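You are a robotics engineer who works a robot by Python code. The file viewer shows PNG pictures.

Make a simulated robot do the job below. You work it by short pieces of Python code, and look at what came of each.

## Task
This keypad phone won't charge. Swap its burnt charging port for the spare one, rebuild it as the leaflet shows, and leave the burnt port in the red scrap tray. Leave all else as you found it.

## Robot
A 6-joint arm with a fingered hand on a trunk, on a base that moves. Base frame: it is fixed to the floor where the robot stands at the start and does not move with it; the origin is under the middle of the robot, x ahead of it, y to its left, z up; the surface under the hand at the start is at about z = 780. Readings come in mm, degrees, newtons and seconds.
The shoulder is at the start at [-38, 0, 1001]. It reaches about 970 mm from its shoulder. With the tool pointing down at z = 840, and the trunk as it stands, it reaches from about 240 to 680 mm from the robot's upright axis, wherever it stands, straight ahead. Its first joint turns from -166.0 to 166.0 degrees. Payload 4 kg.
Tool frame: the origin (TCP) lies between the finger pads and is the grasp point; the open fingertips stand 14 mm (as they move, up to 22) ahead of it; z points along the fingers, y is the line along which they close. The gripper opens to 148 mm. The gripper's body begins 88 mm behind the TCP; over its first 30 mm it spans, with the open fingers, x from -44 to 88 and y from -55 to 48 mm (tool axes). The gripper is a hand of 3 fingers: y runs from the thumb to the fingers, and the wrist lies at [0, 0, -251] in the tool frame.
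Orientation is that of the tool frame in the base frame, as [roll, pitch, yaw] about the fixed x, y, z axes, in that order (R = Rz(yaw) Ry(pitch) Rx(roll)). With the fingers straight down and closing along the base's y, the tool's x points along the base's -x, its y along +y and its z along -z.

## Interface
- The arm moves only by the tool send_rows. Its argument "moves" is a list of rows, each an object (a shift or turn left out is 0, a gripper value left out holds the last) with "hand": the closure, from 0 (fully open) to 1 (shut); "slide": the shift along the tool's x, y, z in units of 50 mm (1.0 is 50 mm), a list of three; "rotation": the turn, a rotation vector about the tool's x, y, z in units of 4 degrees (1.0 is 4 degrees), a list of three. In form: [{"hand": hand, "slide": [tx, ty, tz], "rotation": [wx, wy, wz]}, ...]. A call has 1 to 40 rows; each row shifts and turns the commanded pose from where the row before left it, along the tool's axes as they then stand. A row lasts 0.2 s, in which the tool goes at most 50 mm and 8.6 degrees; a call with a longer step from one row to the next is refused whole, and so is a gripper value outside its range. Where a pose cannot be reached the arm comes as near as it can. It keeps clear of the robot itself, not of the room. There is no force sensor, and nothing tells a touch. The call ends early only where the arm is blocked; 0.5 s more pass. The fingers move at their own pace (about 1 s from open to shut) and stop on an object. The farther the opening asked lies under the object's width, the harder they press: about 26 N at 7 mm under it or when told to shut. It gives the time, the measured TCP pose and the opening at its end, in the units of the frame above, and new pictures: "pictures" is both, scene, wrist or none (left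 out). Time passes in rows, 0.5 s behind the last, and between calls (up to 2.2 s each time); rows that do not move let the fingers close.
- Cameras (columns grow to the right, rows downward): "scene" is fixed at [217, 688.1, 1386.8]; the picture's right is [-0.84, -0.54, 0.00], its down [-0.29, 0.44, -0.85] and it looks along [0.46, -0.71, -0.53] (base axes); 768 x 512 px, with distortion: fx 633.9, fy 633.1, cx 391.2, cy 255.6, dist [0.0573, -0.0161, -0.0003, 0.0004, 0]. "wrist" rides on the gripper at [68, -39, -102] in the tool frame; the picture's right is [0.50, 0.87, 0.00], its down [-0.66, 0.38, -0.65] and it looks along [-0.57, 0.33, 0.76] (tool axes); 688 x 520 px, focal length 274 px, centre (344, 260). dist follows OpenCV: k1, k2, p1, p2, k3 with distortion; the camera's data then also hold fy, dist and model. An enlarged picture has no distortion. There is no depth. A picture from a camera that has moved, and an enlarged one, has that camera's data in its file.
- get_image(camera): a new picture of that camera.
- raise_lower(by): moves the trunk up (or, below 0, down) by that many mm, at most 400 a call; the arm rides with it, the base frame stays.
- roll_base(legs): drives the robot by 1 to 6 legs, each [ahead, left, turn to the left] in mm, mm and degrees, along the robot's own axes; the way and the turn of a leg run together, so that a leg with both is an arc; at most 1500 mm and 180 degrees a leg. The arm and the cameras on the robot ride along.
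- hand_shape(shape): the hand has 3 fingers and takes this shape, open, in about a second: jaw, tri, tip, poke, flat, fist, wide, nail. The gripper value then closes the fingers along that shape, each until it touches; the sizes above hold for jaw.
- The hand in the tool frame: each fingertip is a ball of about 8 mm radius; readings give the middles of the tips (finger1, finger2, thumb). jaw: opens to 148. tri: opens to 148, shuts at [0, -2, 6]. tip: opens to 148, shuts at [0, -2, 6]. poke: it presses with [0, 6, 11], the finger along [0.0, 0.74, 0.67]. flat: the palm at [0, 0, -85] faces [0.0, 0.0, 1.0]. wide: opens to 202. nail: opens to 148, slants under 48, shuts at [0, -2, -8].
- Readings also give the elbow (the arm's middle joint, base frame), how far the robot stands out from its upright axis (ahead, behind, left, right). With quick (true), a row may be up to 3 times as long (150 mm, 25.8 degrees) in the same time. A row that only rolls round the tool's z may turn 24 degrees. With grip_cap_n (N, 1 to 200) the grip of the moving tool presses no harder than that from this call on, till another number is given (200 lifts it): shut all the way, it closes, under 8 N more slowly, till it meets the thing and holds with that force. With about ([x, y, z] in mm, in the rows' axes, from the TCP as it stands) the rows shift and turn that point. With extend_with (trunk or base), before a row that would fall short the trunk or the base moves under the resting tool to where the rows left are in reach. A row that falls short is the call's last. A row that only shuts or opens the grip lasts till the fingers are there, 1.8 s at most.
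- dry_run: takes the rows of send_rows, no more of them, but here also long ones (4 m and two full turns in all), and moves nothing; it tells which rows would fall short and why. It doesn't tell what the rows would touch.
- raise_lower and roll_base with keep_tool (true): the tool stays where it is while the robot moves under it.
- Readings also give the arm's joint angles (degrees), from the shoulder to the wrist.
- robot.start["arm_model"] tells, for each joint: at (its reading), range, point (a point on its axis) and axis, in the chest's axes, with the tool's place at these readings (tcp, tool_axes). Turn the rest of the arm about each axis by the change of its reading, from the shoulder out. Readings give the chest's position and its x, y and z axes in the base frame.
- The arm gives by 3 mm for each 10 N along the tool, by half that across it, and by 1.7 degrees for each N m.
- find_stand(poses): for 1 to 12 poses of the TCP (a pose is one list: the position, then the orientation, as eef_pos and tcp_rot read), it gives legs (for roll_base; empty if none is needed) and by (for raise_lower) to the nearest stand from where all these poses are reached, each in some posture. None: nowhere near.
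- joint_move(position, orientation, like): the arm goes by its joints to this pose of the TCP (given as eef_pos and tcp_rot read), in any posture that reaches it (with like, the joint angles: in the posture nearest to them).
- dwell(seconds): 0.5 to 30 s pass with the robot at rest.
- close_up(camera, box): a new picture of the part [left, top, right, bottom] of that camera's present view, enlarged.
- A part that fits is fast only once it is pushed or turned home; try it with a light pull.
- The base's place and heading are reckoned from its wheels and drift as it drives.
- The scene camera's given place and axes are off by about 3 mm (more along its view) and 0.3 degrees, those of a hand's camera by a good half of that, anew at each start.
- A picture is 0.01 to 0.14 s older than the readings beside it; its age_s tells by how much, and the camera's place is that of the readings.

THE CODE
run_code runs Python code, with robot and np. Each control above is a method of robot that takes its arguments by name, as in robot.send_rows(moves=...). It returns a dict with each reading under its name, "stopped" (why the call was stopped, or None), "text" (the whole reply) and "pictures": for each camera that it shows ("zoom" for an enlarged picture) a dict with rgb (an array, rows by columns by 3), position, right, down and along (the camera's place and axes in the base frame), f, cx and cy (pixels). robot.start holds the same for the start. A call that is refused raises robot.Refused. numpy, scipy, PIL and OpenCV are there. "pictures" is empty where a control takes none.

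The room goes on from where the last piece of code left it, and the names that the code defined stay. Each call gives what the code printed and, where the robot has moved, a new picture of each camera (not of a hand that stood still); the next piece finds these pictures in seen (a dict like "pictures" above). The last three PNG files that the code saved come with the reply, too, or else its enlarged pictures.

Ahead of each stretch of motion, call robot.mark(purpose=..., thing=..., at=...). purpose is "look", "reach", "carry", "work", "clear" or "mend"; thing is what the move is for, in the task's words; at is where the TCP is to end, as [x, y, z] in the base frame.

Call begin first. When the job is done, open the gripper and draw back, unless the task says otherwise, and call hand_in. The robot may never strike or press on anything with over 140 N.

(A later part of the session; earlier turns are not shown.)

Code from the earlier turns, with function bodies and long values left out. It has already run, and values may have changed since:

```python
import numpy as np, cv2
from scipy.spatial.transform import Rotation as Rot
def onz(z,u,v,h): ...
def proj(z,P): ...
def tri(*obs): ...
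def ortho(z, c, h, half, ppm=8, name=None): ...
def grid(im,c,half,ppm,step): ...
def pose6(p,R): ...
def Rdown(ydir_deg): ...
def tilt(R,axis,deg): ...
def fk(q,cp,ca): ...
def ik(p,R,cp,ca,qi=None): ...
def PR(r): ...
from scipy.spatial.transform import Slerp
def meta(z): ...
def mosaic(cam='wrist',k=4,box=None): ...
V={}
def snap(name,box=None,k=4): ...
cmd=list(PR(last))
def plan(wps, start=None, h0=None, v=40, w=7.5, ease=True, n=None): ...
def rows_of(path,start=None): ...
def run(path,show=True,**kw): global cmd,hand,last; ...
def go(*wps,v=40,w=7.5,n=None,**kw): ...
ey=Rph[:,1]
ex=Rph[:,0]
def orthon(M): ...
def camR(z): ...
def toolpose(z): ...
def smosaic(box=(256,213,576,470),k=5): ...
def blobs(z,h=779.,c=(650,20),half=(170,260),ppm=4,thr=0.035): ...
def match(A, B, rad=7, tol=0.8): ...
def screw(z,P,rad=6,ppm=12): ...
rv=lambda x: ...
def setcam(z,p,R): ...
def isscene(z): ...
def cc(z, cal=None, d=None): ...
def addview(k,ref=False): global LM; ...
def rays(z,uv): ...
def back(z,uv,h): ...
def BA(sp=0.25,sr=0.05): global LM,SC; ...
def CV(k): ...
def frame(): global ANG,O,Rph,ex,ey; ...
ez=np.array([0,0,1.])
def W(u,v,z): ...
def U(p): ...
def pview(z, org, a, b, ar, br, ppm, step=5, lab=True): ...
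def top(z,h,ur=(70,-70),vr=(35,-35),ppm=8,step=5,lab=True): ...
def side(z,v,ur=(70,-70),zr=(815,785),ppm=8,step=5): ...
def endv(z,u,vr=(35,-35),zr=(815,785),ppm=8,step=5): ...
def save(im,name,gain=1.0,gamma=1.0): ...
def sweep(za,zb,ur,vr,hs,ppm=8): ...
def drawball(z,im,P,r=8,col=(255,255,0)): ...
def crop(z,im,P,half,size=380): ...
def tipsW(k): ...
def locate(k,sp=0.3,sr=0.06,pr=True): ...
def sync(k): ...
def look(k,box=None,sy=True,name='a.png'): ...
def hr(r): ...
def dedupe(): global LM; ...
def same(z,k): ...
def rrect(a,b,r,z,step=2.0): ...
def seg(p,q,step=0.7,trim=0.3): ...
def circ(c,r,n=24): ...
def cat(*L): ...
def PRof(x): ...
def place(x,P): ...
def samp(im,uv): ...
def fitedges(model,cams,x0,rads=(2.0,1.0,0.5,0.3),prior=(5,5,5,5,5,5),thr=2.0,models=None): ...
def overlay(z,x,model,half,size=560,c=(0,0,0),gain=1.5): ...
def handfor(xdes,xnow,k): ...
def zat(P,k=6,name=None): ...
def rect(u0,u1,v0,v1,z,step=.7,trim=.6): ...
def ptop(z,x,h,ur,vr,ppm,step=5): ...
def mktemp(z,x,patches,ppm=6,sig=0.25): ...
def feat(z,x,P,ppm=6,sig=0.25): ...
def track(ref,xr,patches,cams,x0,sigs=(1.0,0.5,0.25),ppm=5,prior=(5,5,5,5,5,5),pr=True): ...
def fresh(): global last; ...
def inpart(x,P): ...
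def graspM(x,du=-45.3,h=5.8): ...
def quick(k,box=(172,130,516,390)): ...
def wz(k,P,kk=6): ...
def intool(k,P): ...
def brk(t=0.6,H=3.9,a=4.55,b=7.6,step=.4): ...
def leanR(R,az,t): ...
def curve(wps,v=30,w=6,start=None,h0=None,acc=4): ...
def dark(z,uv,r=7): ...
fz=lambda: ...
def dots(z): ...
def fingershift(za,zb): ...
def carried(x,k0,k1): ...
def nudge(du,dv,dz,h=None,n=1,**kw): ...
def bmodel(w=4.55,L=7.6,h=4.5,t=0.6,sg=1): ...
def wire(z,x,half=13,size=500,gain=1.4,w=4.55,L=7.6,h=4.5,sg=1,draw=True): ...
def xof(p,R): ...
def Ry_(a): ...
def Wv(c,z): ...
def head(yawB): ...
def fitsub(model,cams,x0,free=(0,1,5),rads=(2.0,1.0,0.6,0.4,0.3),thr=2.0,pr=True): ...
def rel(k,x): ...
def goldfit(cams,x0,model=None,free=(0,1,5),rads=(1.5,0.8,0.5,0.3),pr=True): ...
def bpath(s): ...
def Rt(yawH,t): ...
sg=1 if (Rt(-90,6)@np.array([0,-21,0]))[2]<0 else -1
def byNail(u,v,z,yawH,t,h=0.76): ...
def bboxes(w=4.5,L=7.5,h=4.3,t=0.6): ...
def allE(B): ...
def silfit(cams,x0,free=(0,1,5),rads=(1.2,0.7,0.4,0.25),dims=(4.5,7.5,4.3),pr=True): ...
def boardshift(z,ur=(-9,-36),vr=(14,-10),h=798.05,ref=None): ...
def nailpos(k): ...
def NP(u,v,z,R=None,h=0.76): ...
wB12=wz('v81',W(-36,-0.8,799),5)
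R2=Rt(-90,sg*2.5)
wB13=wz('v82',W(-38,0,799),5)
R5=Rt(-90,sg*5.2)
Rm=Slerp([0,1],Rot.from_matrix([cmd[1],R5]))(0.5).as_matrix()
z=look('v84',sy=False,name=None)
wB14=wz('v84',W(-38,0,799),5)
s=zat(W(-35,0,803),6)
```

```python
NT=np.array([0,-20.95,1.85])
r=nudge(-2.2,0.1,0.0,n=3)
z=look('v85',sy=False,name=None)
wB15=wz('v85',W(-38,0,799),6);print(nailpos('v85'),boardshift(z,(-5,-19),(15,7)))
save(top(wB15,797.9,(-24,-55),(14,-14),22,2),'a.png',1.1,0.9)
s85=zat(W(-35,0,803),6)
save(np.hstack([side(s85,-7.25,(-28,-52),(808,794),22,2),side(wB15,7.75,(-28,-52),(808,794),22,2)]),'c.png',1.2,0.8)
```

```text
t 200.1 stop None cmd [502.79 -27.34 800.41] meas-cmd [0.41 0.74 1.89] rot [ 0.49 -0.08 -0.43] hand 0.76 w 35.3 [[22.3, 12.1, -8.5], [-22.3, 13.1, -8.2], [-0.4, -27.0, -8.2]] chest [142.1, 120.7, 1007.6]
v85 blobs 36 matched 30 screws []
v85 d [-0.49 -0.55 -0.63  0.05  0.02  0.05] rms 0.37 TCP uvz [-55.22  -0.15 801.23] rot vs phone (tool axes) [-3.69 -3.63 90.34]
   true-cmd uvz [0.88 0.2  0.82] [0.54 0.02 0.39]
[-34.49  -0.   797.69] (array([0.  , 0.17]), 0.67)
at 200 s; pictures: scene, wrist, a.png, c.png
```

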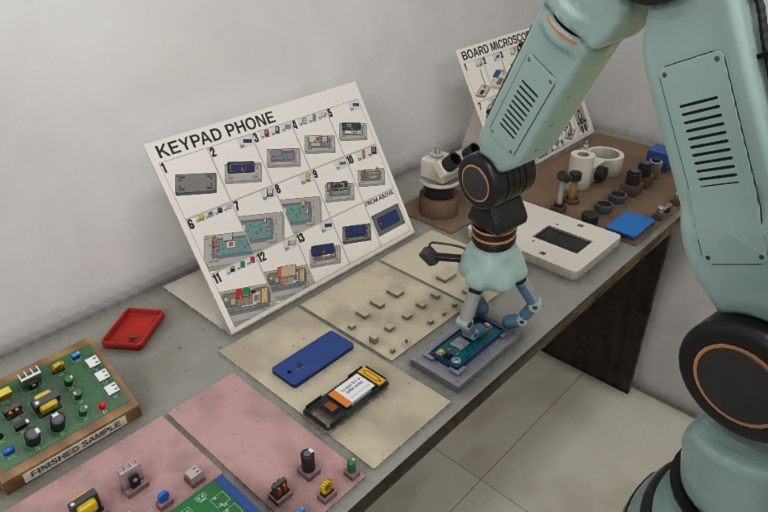

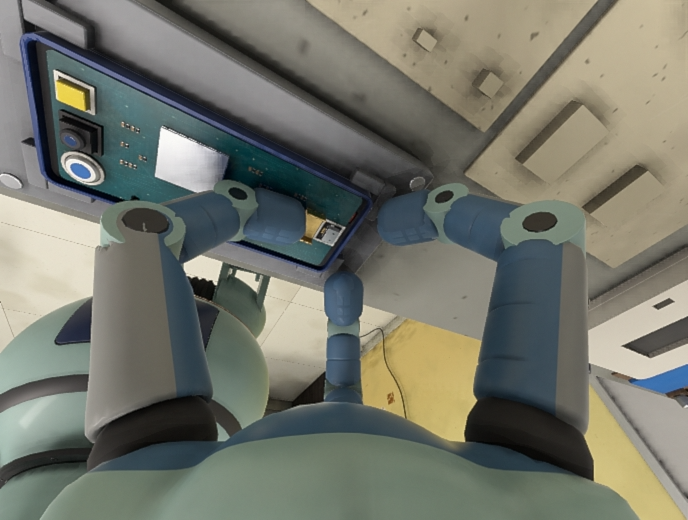

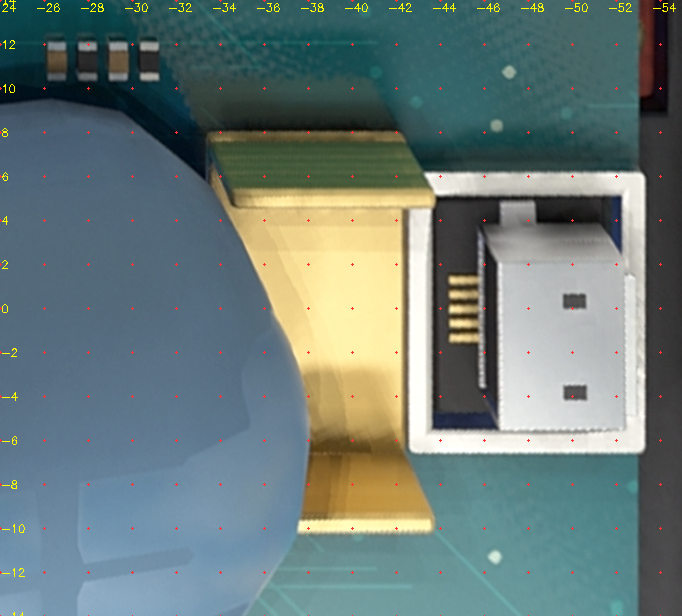

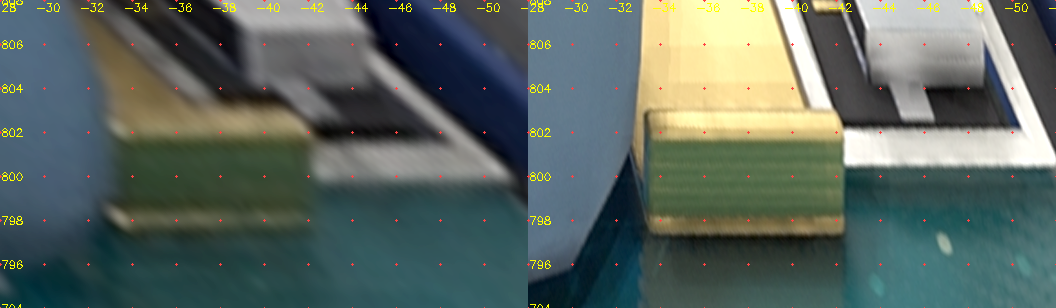

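```python
robot.mark(purpose='mend',thing='brass bracket: lift its edge against the frame to roll it over',at=[float(a) for a in cmd[0]+[0,0,2.8]])
r=nudge(0.2,0.0,2.8,n=4)
z=look('v86',sy=False,name=None)
wB16=wz('v86',W(-38,0,799),6);print(nailpos('v86'),boardshift(z,(-5,-19),(15,7)))
save(top(wB16,797.9,(-24,-55),(14,-14),22,2),'a.png',1.1,0.9)
s86=zat(W(-35,0,803),6)
save(np.hstack([side(s86,-7.25,(-28,-52),(808,794),22,2),side(wB16,7.75,(-28,-52),(808,794),22,2)]),'c.png',1.2,0.8)
```

```text
t 201.4 stop None cmd [502.83 -27.15 803.21] meas-cmd [0.07 0.05 0.49] rot [ 0.39 -0.07 -0.43] hand 0.76 w 34.7 [[22.3, 12.1, -8.5], [-22.3, 13.1, -8.2], [-0.1, -26.1, -6.8]] chest [142.3, 120.8, 1007.6]
v86 blobs 38 matched 32 screws [3]
v86 d [ 1.05  0.13 -0.47  0.15 -0.01  0.04] rms 0.44 TCP uvz [-54.96  -0.39 803.27] rot vs phone (tool axes) [-3.65 -3.76 90.32]
   true-cmd uvz [ 0.93 -0.04  0.06] [ 0.48 -0.09  0.37]
[-34.23  -0.26 799.71] (array([0., 0.]), 0.79)
at 201 s; pictures: scene, wrist, a.png, c.png
```

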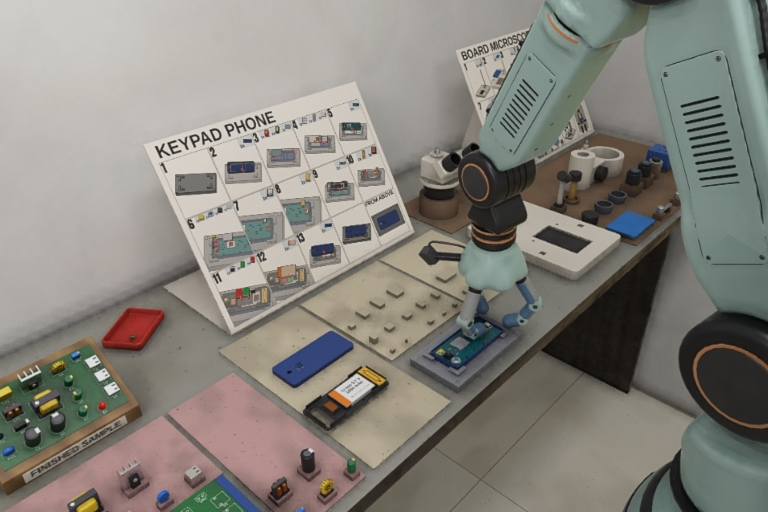

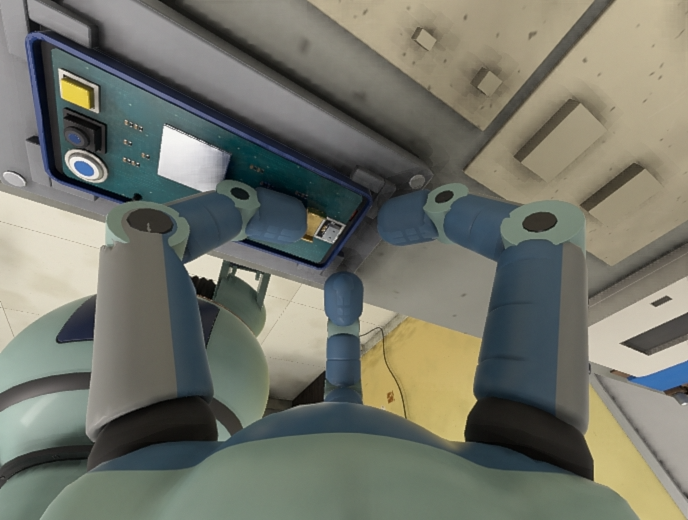

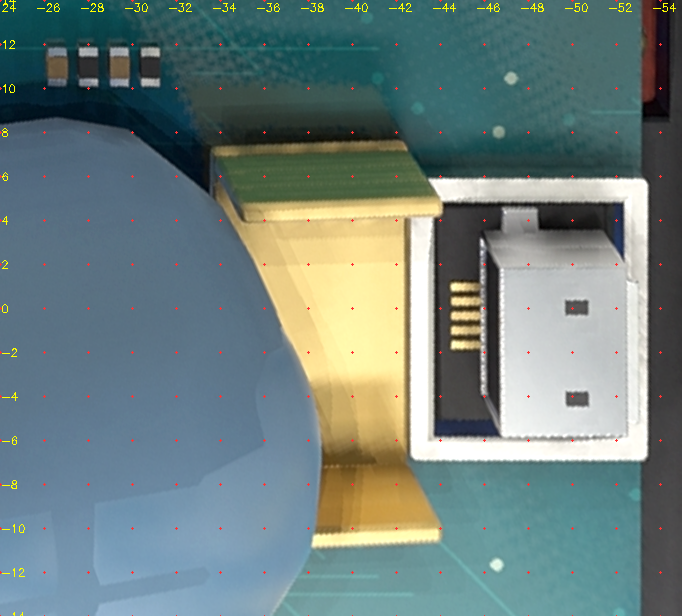

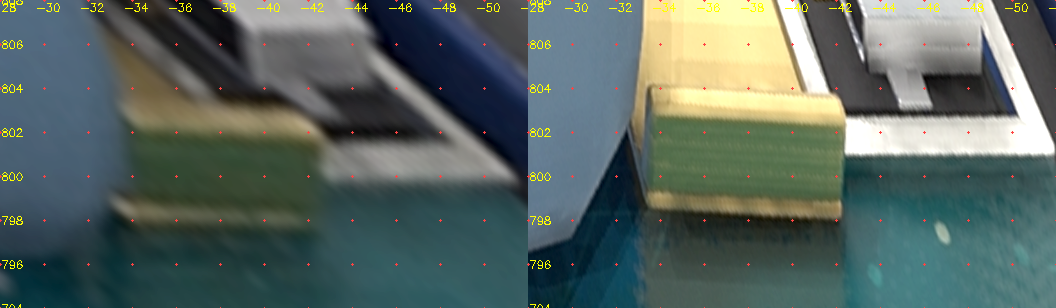

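```python
def cr(z,P,half,size=540): return crop(z,z['rgb'],P,half,size)
Pc=W(-32,-3,802)
a=np.hstack([cr(s85,Pc,17),cr(s86,Pc,17)]);b=np.hstack([cr(wB15,W(-34,3,801),14),cr(wB16,W(-34,3,801),14)])
save(np.vstack([a*1.25,b]),'a.png',1.0,0.75)
def shift(za,zb,box,m=24):
    x0,y0,x1,y1=box;A=za['rgb'].astype(np.float32)[...,1];B_=zb['rgb'].astype(np.float32)[...,1]
    mm=cv2.matchTemplate(cv2.resize(B_[y0-m:y1+m,x0-m:x1+m],None,fx=4,fy=4,interpolation=cv2.INTER_CUBIC),cv2.resize(A[y0:y1,x0:x1],None,fx=4,fy=4,interpolation=cv2.INTER_CUBIC),cv2.TM_CCOEFF_NORMED)
    _,mx,_,l=cv2.minMaxLoc(mm);return (l[0]/4-m,l[1]/4-m,round(mx,2))
print('thumb joint',shift(s85,s86,(322,290,362,335)),'knuckle',shift(s85,s86,(292,225,332,268)),'finger',shift(s85,s86,(680,128,720,168)))
P=W(-8,-7,815);print('per mm: z',proj(s85,P+ez)-proj(s85,P),'u',proj(s85,P+ex)-proj(s85,P),'v',proj(s85,P+ey)-proj(s85,P))
for k in ('v81','v82','v83','v84','v85','v86'):
    print(k,shift(V['v81'],V[k],(905,735,1010,815),30))
```

```text
thumb joint (1.75, -4.0, 0.99) knuckle (2.5, -5.25, 1.0) finger (1.0, -5.75, 1.0)
per mm: z [[ 0.3 -3.3]] u [[-2.48  1.94]] v [[-3.41 -1.78]]
v81 (0.0, 0.0, 1.0)
v82 (0.0, 0.0, 0.99)
v83 (1.75, 1.5, 0.99)
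v84 (-0.75, 0.5, 0.99)
v85 (-10.75, -4.25, 0.99)
v86 (-2.75, -4.25, 0.99)
at 201 s; pictures: a.png
```

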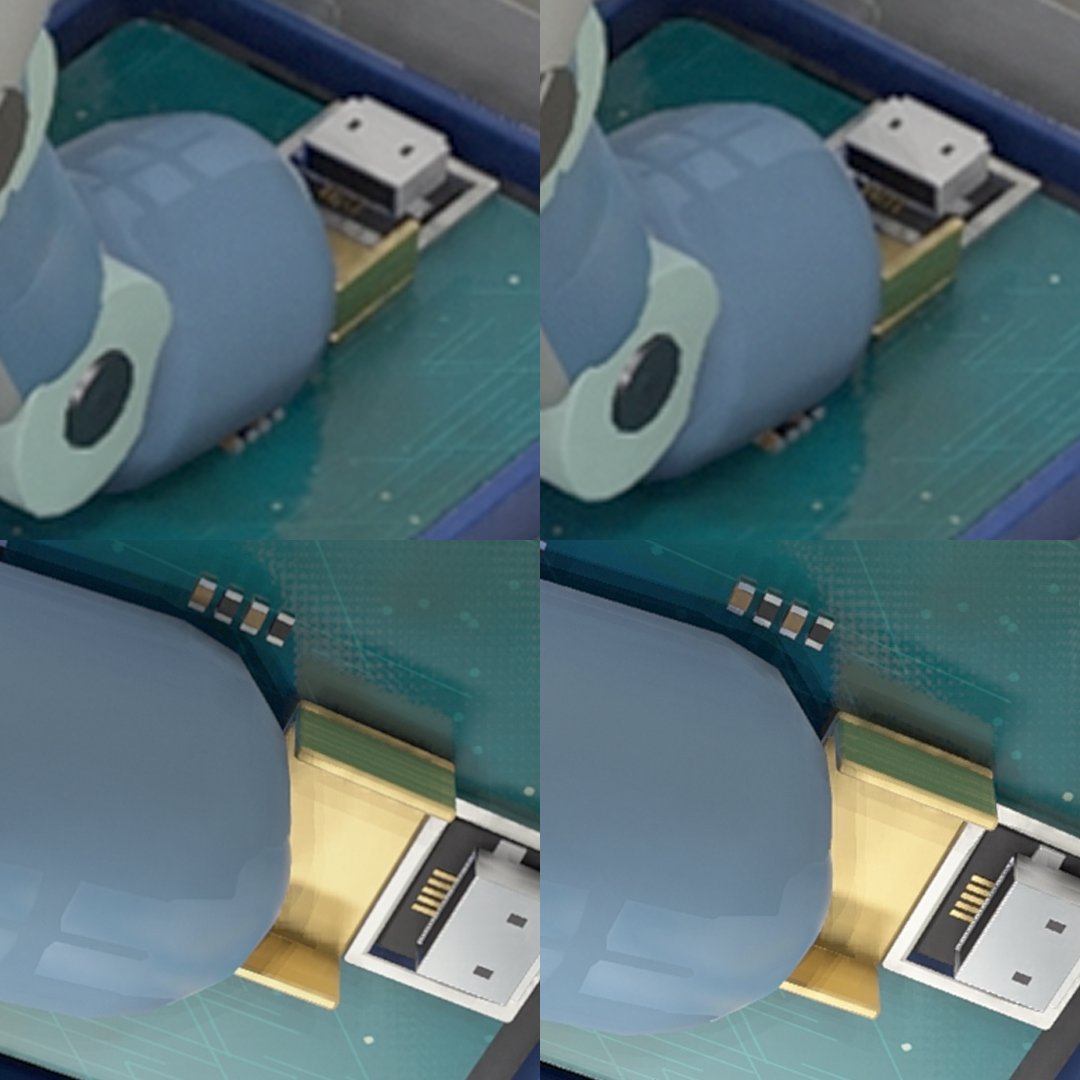

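```python
def brk(k,P=None,u0=-26,u1=-56):
    z=look(k,sy=False,name=None)
    w=wz(k,W(-40,0,801),6);s=zat(W(-38,0,803),6)
    print('nail',nailpos(k),'cmd',U(cmd[0]+cmd[1]@NT),boardshift(z,(-5,-19),(15,7)),'thumb px',shift(V['v81'],V[k],(905,735,1010,815),30))
    a=np.hstack([side(s,-7.25,(u0,u1),(812,794),18,2),side(w,7.7,(u0,u1),(812,794),18,2)])
    b=np.hstack([cr(s,W(-40,0,802),17),cr(w,W(-40,0,801),15)])
    save(np.vstack([a,b]),'a.png',1.15,0.8);return w,s
r=nudge(-0.3,0.2,2.6,n=4)
w87,s87=brk('v87')
```

```text
t 202.3 stop None cmd [502.97 -27.47 805.81] meas-cmd [ 1.33  0.57 -0.21] rot [ 0.28 -0.15 -0.33] hand 0.76 w 35.1 [[22.3, 12.1, -8.5], [-22.3, 13.1, -8.2], [-0.5, -25.5, -7.8]] chest [142.2, 120.5, 1007.6]
v87 blobs 37 matched 32 screws [3]
v87 d [-0.78 -0.27  0.03  0.08  0.04 -0.03] rms 0.33 TCP uvz [-55.62   0.12 805.19] rot vs phone (tool axes) [-3.76 -3.8  90.23]
   true-cmd uvz [ 0.57  0.27 -0.62] [ 0.39 -0.04  0.29]
nail [-34.9    0.22 801.59] cmd [-35.5   -0.15 802.07] (array([0.08, 0.  ]), 0.92) thumb px (-0.75, 0.0, 0.99)
at 202 s; pictures: scene, wrist, a.png
```

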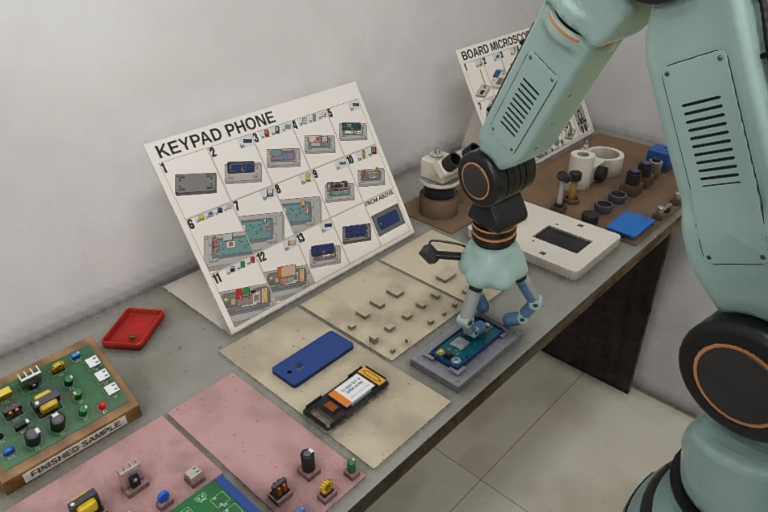

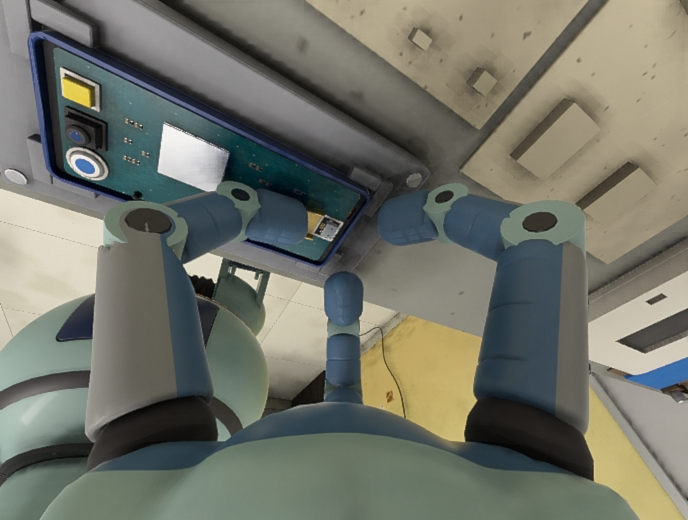

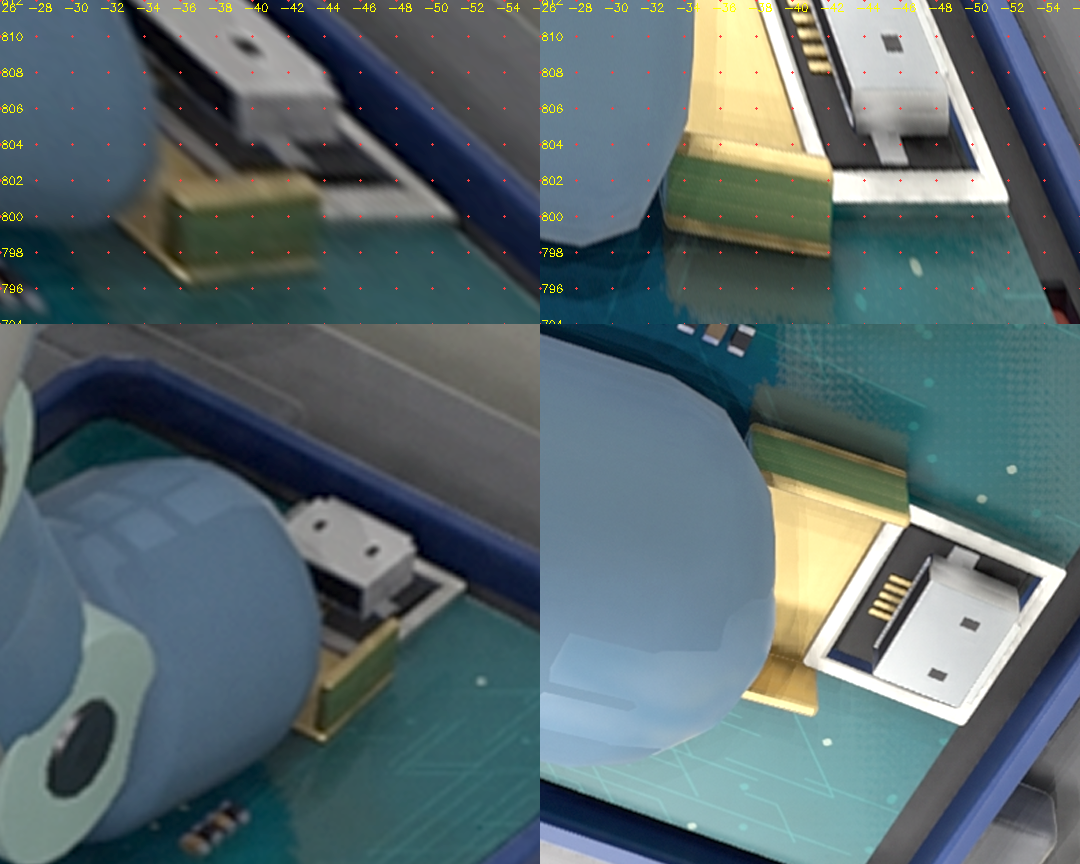

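```python
xB=silfit([w87,s87],[-37.6,-0.3,797.55,0,0,-7.])
save(np.vstack([np.hstack([wire(z,xB,size=450,w=4.5,L=7.5,h=4.3) for z in (w87,s87)]),np.hstack([top(w87,798.5,(-28,-53),(12,-12),18,2),top(s87,798.5,(-28,-53),(12,-12),18,2)])]),'a.png')
```

```text
fit [-38.03  -0.39 797.55   0.     0.     1.7 ] inliers 111 / 141
at 202 s; pictures: a.png
```

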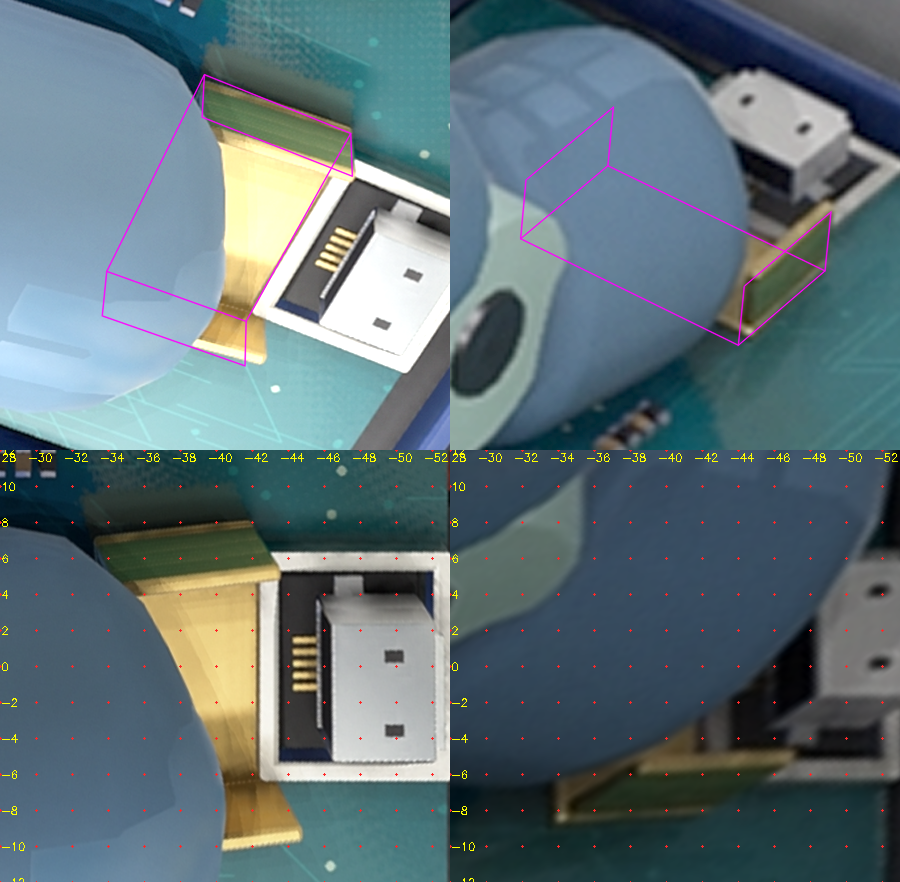

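```python
xB=silfit([w87,s87],[-37.6,-0.5,797.55,0,0,5.5],rads=(0.7,0.5,0.3,0.25))
xB2=silfit([w87,s87],xB,free=(0,1,2,3,4,5),rads=(0.4,0.3,0.25))
save(np.hstack([wire(z,xB,size=450,w=4.5,L=7.5,h=4.3) for z in (w87,s87)]),'a.png')
```

```text
fit [-38.36  -0.3  797.55   0.     0.     5.8 ] inliers 140 / 155
fit [-38.42  -0.49 797.3    1.83   1.18   5.53] inliers 146 / 159
at 202 s; pictures: a.png
```

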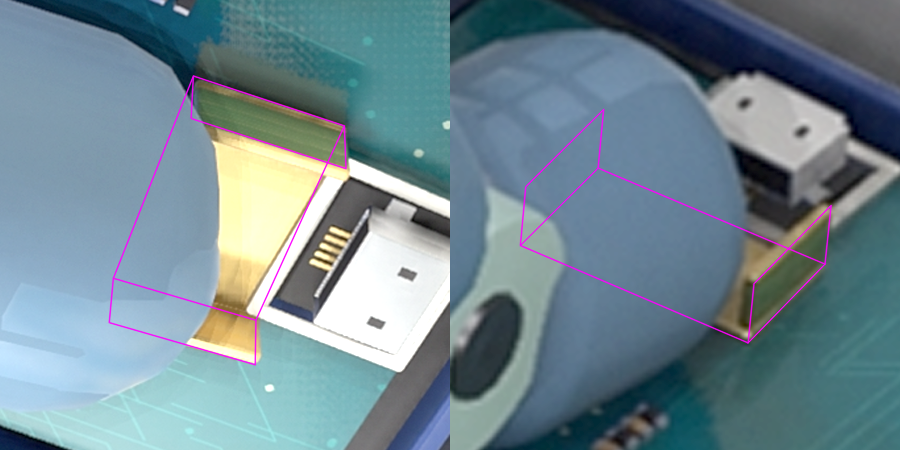

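```python
sync('v87')
R90=Ry_(-90)
robot.mark(purpose='mend',thing='brass bracket: draw it back from the frame',at=[float(a) for a in W(-34,0.3,801.4)])
path=plan([(W(-48,0.3,804.6),Rt(-90,sg*2.4),0.82),(W(-40.8,0.3,803.6),R90,0.9)],v=5)
path+=[(W(-40.8,0.3,802.6),R90,0.91),(W(-40.6,0.3,801.3),R90,0.91)]
r=run(path,grip_cap_n=10)
z=look('v88',sy=False,name=None);print(boardshift(z,(-5,-19),(15,7)))
rel('v88',xB)
w88=wz('v88',W(-40,0,801),6);save(w88['rgb'],'a.png',1.3,0.8)
```

```text
t 204.2 stop None cmd [506.01 -12.17 801.3 ] meas-cmd [ 0.49 -0.43  2.4 ] rot [-0.38  0.16  0.07] hand 0.91 w 12.7 [[12.1, 7.2, -8.4], [-11.3, 6.1, -9.4], [0.3, -15.0, -8.8]] chest [142.1, 120.5, 1007.6]
v88 blobs 29 matched 23 screws [1]
v88 d [ 0.2  -0.45 -0.28  0.14  0.    0.02] rms 0.32 TCP uvz [-41.33   0.21 801.97] rot vs phone (tool axes) [-0.19 -0.29 89.84]
   true-cmd uvz [-0.73 -0.09  0.67] [-0.3  -0.06 -0.16]
(array([-0.08,  0.  ]), 0.9)
f1 r 14.1 [(-10.6, 1.6), (1.5, 10.3), (6.8, 3.0), (-5.4, -5.7)]
f2 r 12.8 [(3.9, -10.0), (-9.8, -3.8), (-6.0, 4.4), (7.6, -1.8)]
th r 15.0 [(6.7, 8.4), (8.2, -6.5), (-0.7, -7.4), (-2.2, 7.5)]
at 204 s; pictures: scene, wrist, a.png
```

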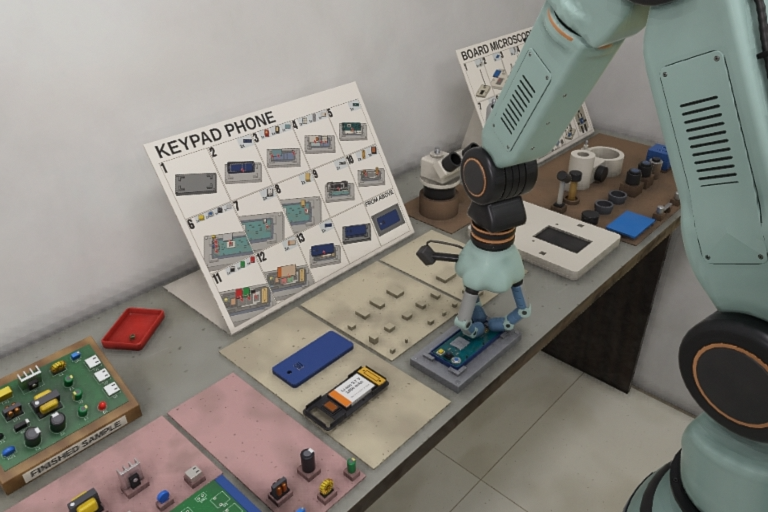

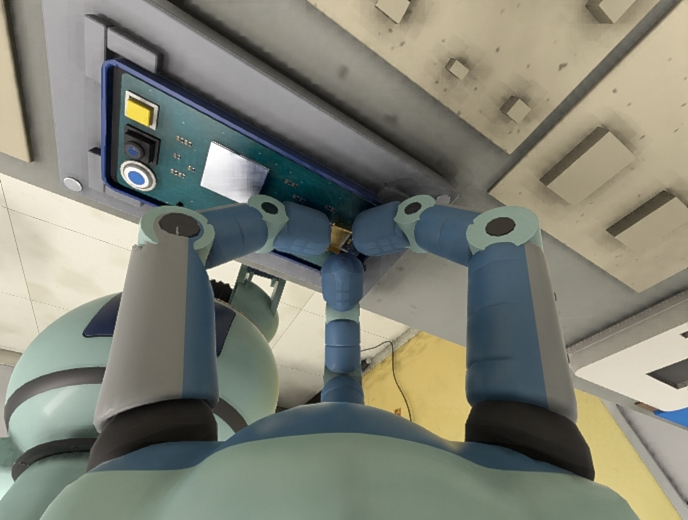

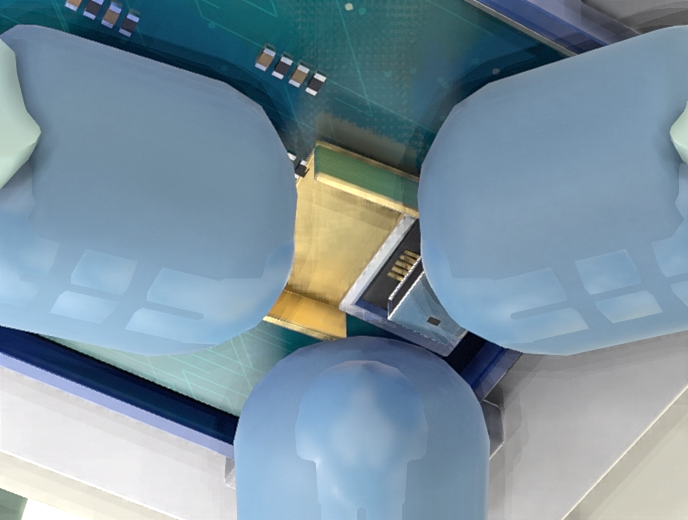

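```python
print([shift(V['v76'],V['v88'],b,30) for b in [(1030,795,1120,870),(1610,800,1700,865),(1300,1180,1450,1300)]])
print([shift(V['v75'],V['v88'],b,30) for b in [(1030,795,1120,870),(1610,800,1700,865),(1300,1180,1450,1300)]])
```

```text
[(1.25, 2.0, 0.97), (-6.75, 2.25, 0.99), (1.25, -4.5, 0.92)]
[(-2.5, -0.5, 0.99), (-4.0, -0.25, 0.99), (-0.25, -0.25, 0.81)]
at 204 s; pictures: none, as the robot has not moved
```

```python
sync('v88')
r=run([(W(-41.5,0.3,801.2),R90,0.91),(W(-40,0.3,801.0),R90,0.91),(W(-38.3,0.3,801.0),R90,0.91),(W(-36.6,0.3,801.0),R90,0.91),(W(-35.2,0.3,801.0),R90,0.91)])
z=look('v89',sy=False,name=None);print(boardshift(z,(-5,-19),(15,7)))
w89=wz('v89',W(-37,0,801),6);save(w89['rgb'],'a.png',1.3,0.8)
save(top(w89,797.9,(-24,-55),(14,-14),22,2),'b.png',1.3,0.8)
print([shift(V['v88'],V['v89'],b,30) for b in [(1030,795,1120,870),(1610,800,1700,865),(1300,1180,1450,1300)]])
```

```text
t 205.9 stop None cmd [506.91  -6.85 801.  ] meas-cmd [ 1.49 -0.25  2.3 ] rot [0.23 0.16 0.17] hand 0.91 w 13.6 [[12.1, 7.2, -8.4], [-12.2, 9.6, -7.9], [0.3, -15.0, -8.8]] chest [142.0, 120.2, 1007.6]
v89 blobs 29 matched 21 screws [1]
v89 d [-0.4  -1.19  0.56  0.02 -0.    0.03] rms 0.36 TCP uvz [-36.32   0.53 802.62] rot vs phone (tool axes) [ 0.25  0.19 89.73]
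   true-cmd uvz [-1.12  0.23  1.62] [ 0.28 -0.04 -0.27]
(array([0., 0.]), 0.86)
[(0.75, 0.25, 1.0), (1.25, -0.5, 1.0), (17.0, 8.25, 0.95)]
at 206 s; pictures: scene, wrist, a.png, b.png
```

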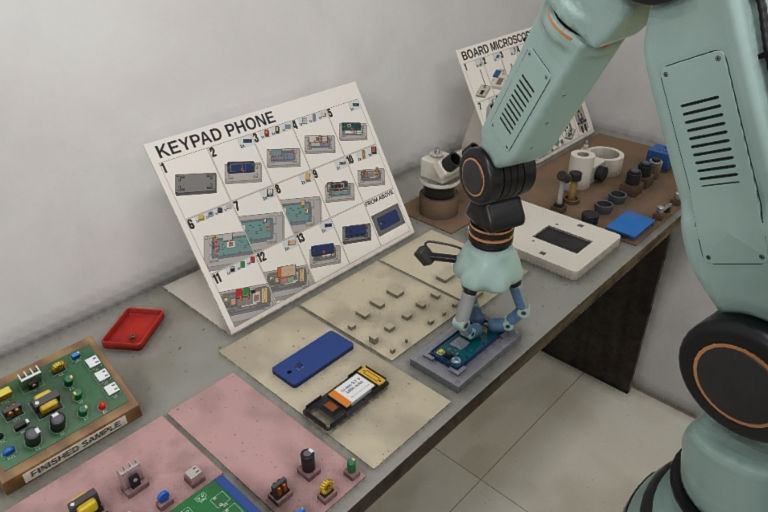

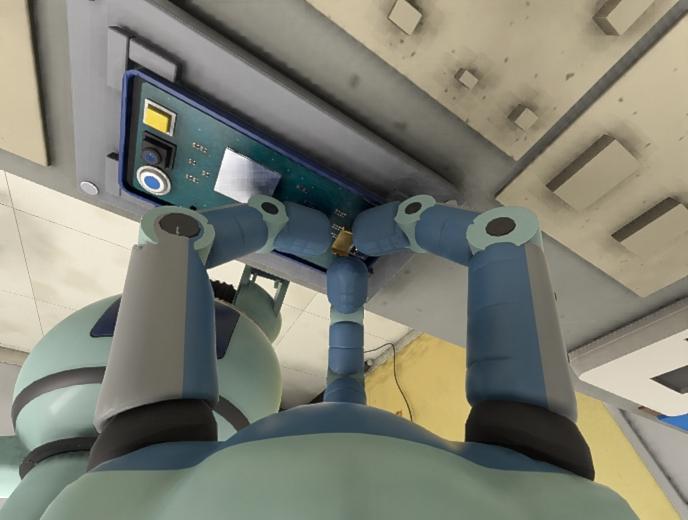

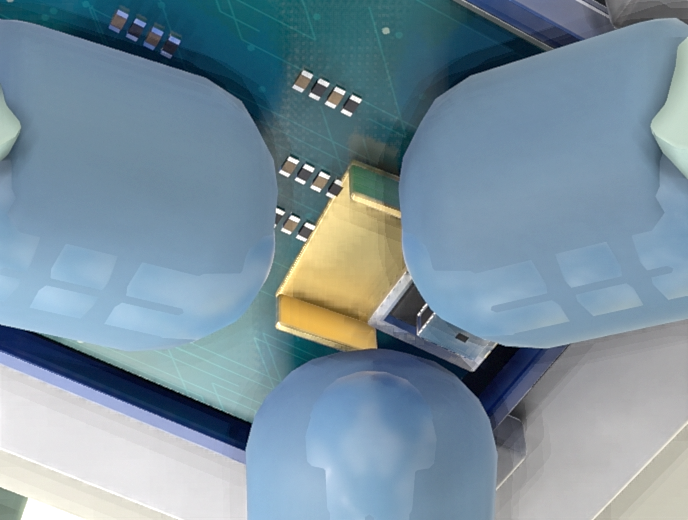

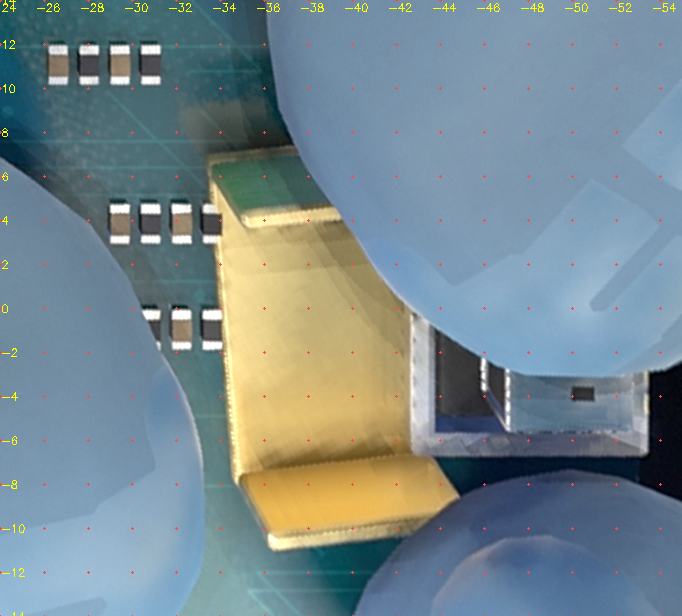

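```python
robot.mark(purpose='mend',thing='brass bracket: nails behind its legs again',at=[float(a) for a in W(-42.6,-0.3,800.9)])
r=run([(W(-37,0.3,802.4),R90,0.91),(W(-39.5,0.0,803.6),R90,0.91),(W(-42.4,-0.3,803.6),R90,0.91),(W(-42.8,-0.3,802.2),R90,0.91),(W(-42.8,-0.3,800.9),R90,0.91)])
z=look('v90',sy=False,name=None);print(boardshift(z,(-5,-19),(15,7)))
rel('v90',xB)
w90=wz('v90',W(-40,0,801),6);save(w90['rgb'],'a.png',1.3,0.8)
print([shift(V['v88'],V['v90'],b,30) for b in [(1030,795,1120,870),(1610,800,1700,865),(1300,1180,1450,1300)]])
```

```text
t 207.4 stop None cmd [505.05 -14.24 800.9 ] meas-cmd [-0.05 -0.26  0.  ] rot [0.31 0.05 0.07] hand 0.91 w 13.0 [[12.1, 7.2, -8.4], [-13.1, 7.7, -8.6], [0.3, -15.0, -8.8]] chest [142.1, 120.5, 1007.6]
v90 blobs 26 matched 20 screws [1]
v90 d [-0.05 -0.56  0.1   0.03 -0.06  0.08] rms 0.32 TCP uvz [-42.5   -0.5  800.94] rot vs phone (tool axes) [ 0.32  0.29 89.83]
   true-cmd uvz [ 0.3  -0.2   0.04] [ 0.39 -0.02 -0.17]
(array([0., 0.]), 0.9)
f1 r 14.1 [(-10.6, 3.0), (1.6, 11.7), (6.8, 4.4), (-5.3, -4.3)]
f2 r 15.2 [(2.7, -10.7), (-10.9, -4.5), (-7.2, 3.7), (6.4, -2.5)]
th r 15.0 [(7.9, 7.7), (9.3, -7.2), (0.4, -8.1), (-1.1, 6.8)]
[(0.75, 0.25, 1.0), (1.0, -0.25, 1.0), (-2.5, 6.0, 0.96)]
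at 207 s; pictures: scene, wrist, a.png
```

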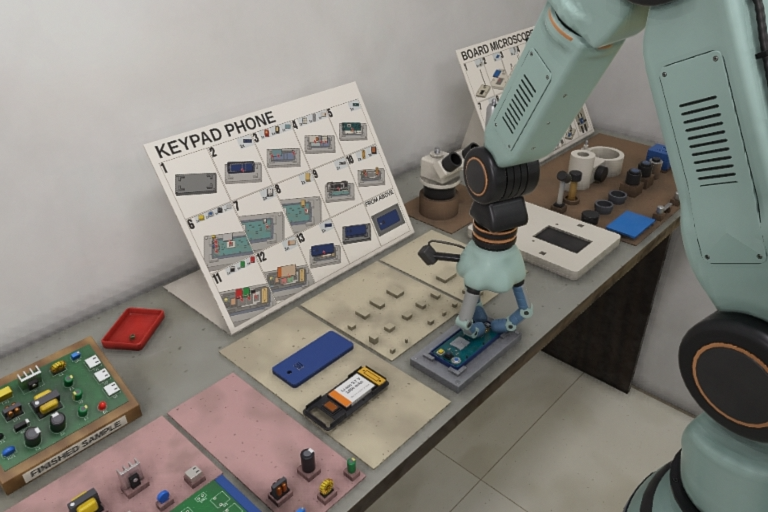

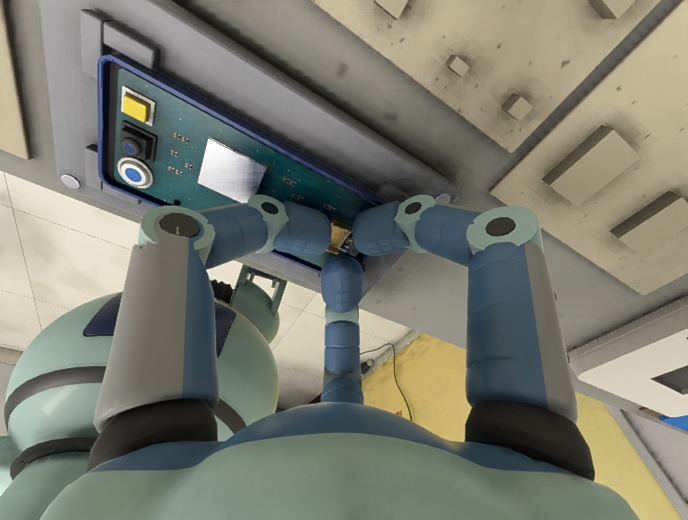

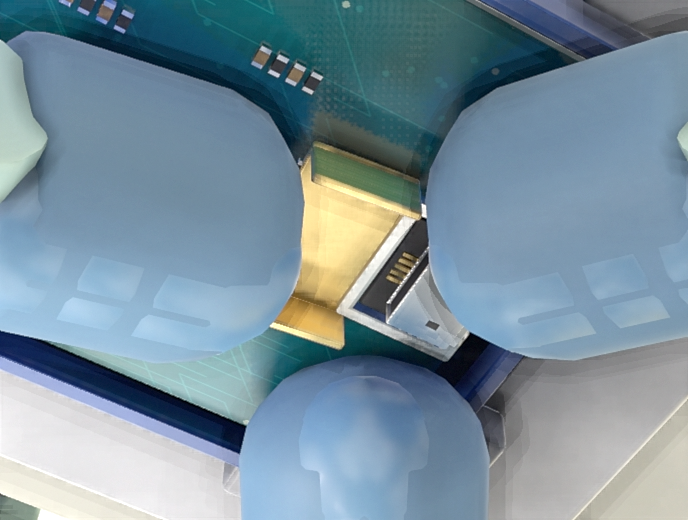

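```python
sync('v90');R0=cmd[1].copy()
robot.mark(purpose='mend',thing='brass bracket: draw it back from the frame',at=[float(a) for a in W(-34.4,0.3,800.9)])
r=run([(W(-40.5,-0.2,800.9),R0,0.91),(W(-38.4,0.1,800.9),R0,0.91),(W(-36.8,0.2,800.9),R0,0.91),(W(-35.4,0.3,800.9),R0,0.91),(W(-34.2,0.3,800.9),R0,0.91)])
z=look('v91',sy=False,name=None);print(boardshift(z,(-5,-19),(15,7)))
w91=wz('v91',W(-37,0,801),6);save(w91['rgb'],'a.png',1.3,0.8)
save(top(w91,797.9,(-24,-55),(14,-14),22,2),'b.png',1.3,0.8)
print([shift(V['v90'],V['v91'],b,30) for b in [(1030,795,1120,870),(1610,800,1700,865),(1300,1180,1450,1300)]])
```

```text
t 208.8 stop None cmd [507.07  -5.86 800.9 ] meas-cmd [-0.37 -0.44  1.1 ] rot [-0.06  0.2  -0.11] hand 0.91 w 14.6 [[14.0, 8.3, -8.5], [-14.3, 8.1, -7.9], [0.3, -15.0, -8.8]] chest [142.0, 120.3, 1007.6]
v91 blobs 37 matched 25 screws [0, 1]
v91 d [-1.71 -0.71  1.48  0.05  0.05 -0.02] rms 0.57 TCP uvz [-34.71  -0.01 800.99] rot vs phone (tool axes) [ 0.31  0.29 89.83]
   true-cmd uvz [-0.51 -0.31  0.09] [-0.01  0.01  0.01]
(array([0.  , 0.08]), 0.69)
[(0.0, -0.25, 0.99), (12.5, -7.0, 0.99), (1.5, -1.0, 0.98)]
at 210 s; pictures: scene, wrist, a.png, b.png
```

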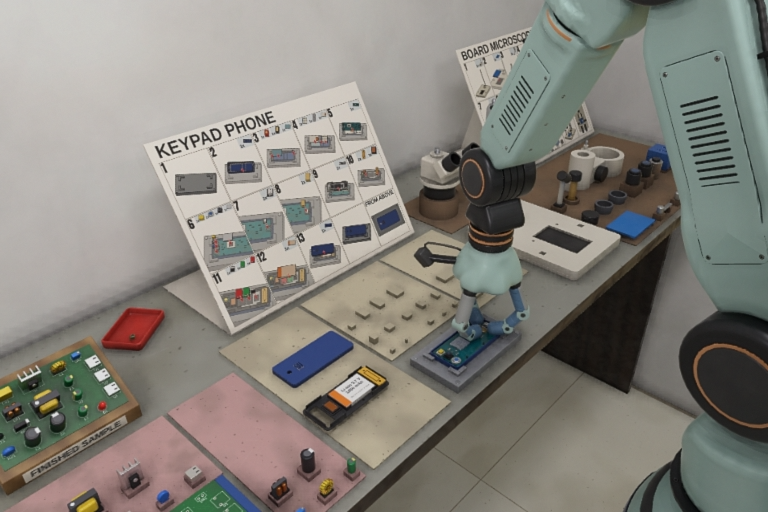

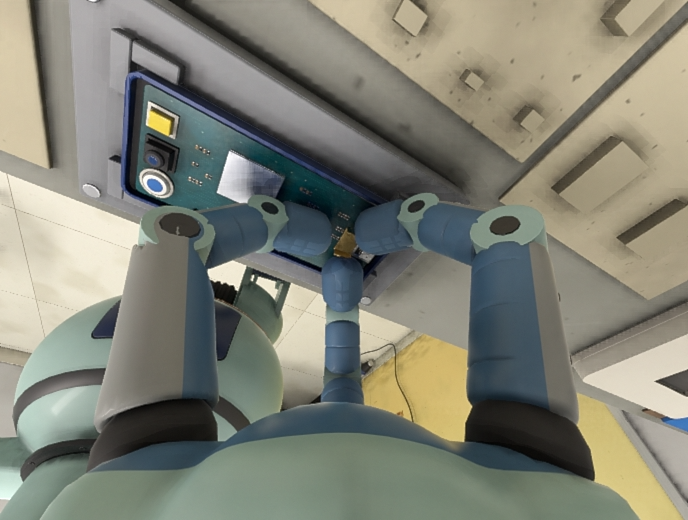

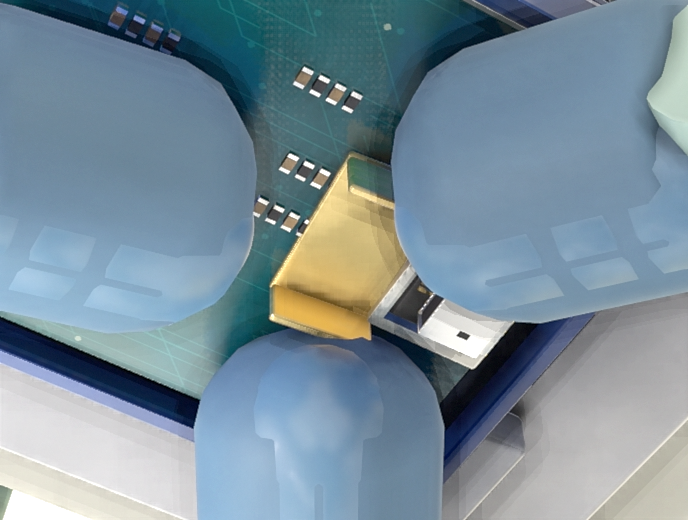

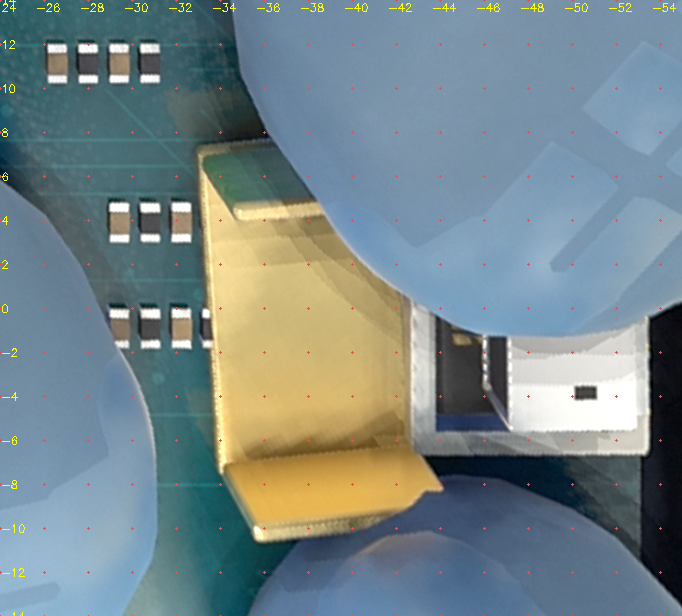

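```python
r=run([(W(-36.4,0.2,800.8),R0,0.91),(W(-37,0.2,800.8),R0,0.91),(W(-37,0.2,800.8),R0,0.94),(W(-37,0.2,800.8),R0,0.94)],grip_cap_n=8)
z=look('v92',sy=False,name=None);print(boardshift(z,(-5,-19),(15,7)))
w92=wz('v92',W(-37,0,801),6);save(w92['rgb'],'a.png',1.3,0.8)
s92=zat(W(-37,0,803),6);save(s92['rgb'],'c.png',1.3,0.8)
save(top(w92,797.9,(-24,-55),(14,-14),22,2),'b.png',1.3,0.8)
```

```text
t 211.1 stop None cmd [506.51  -8.61 800.8 ] meas-cmd [ 0.89 -0.29 -0.6 ] rot [-0.08  0.1  -0.11] hand 0.94 w 8.4 [[9.9, 6.7, -8.0], [-9.0, 6.8, -8.3], [0.0, -12.6, -8.3]] chest [142.2, 120.5, 1007.6]
v92 blobs 32 matched 21 screws [1]
v92 d [-0.69 -0.7  -0.37  0.14  0.08  0.1 ] rms 0.52 TCP uvz [-36.97   0.26 800.06] rot vs phone (tool axes) [ 0.32  0.29 89.85]
   true-cmd uvz [ 0.03  0.06 -0.74] [-0.   -0.    0.02]
(array([0., 0.]), 0.71)
at 211 s; pictures: scene, wrist, a.png, c.png, b.png
```

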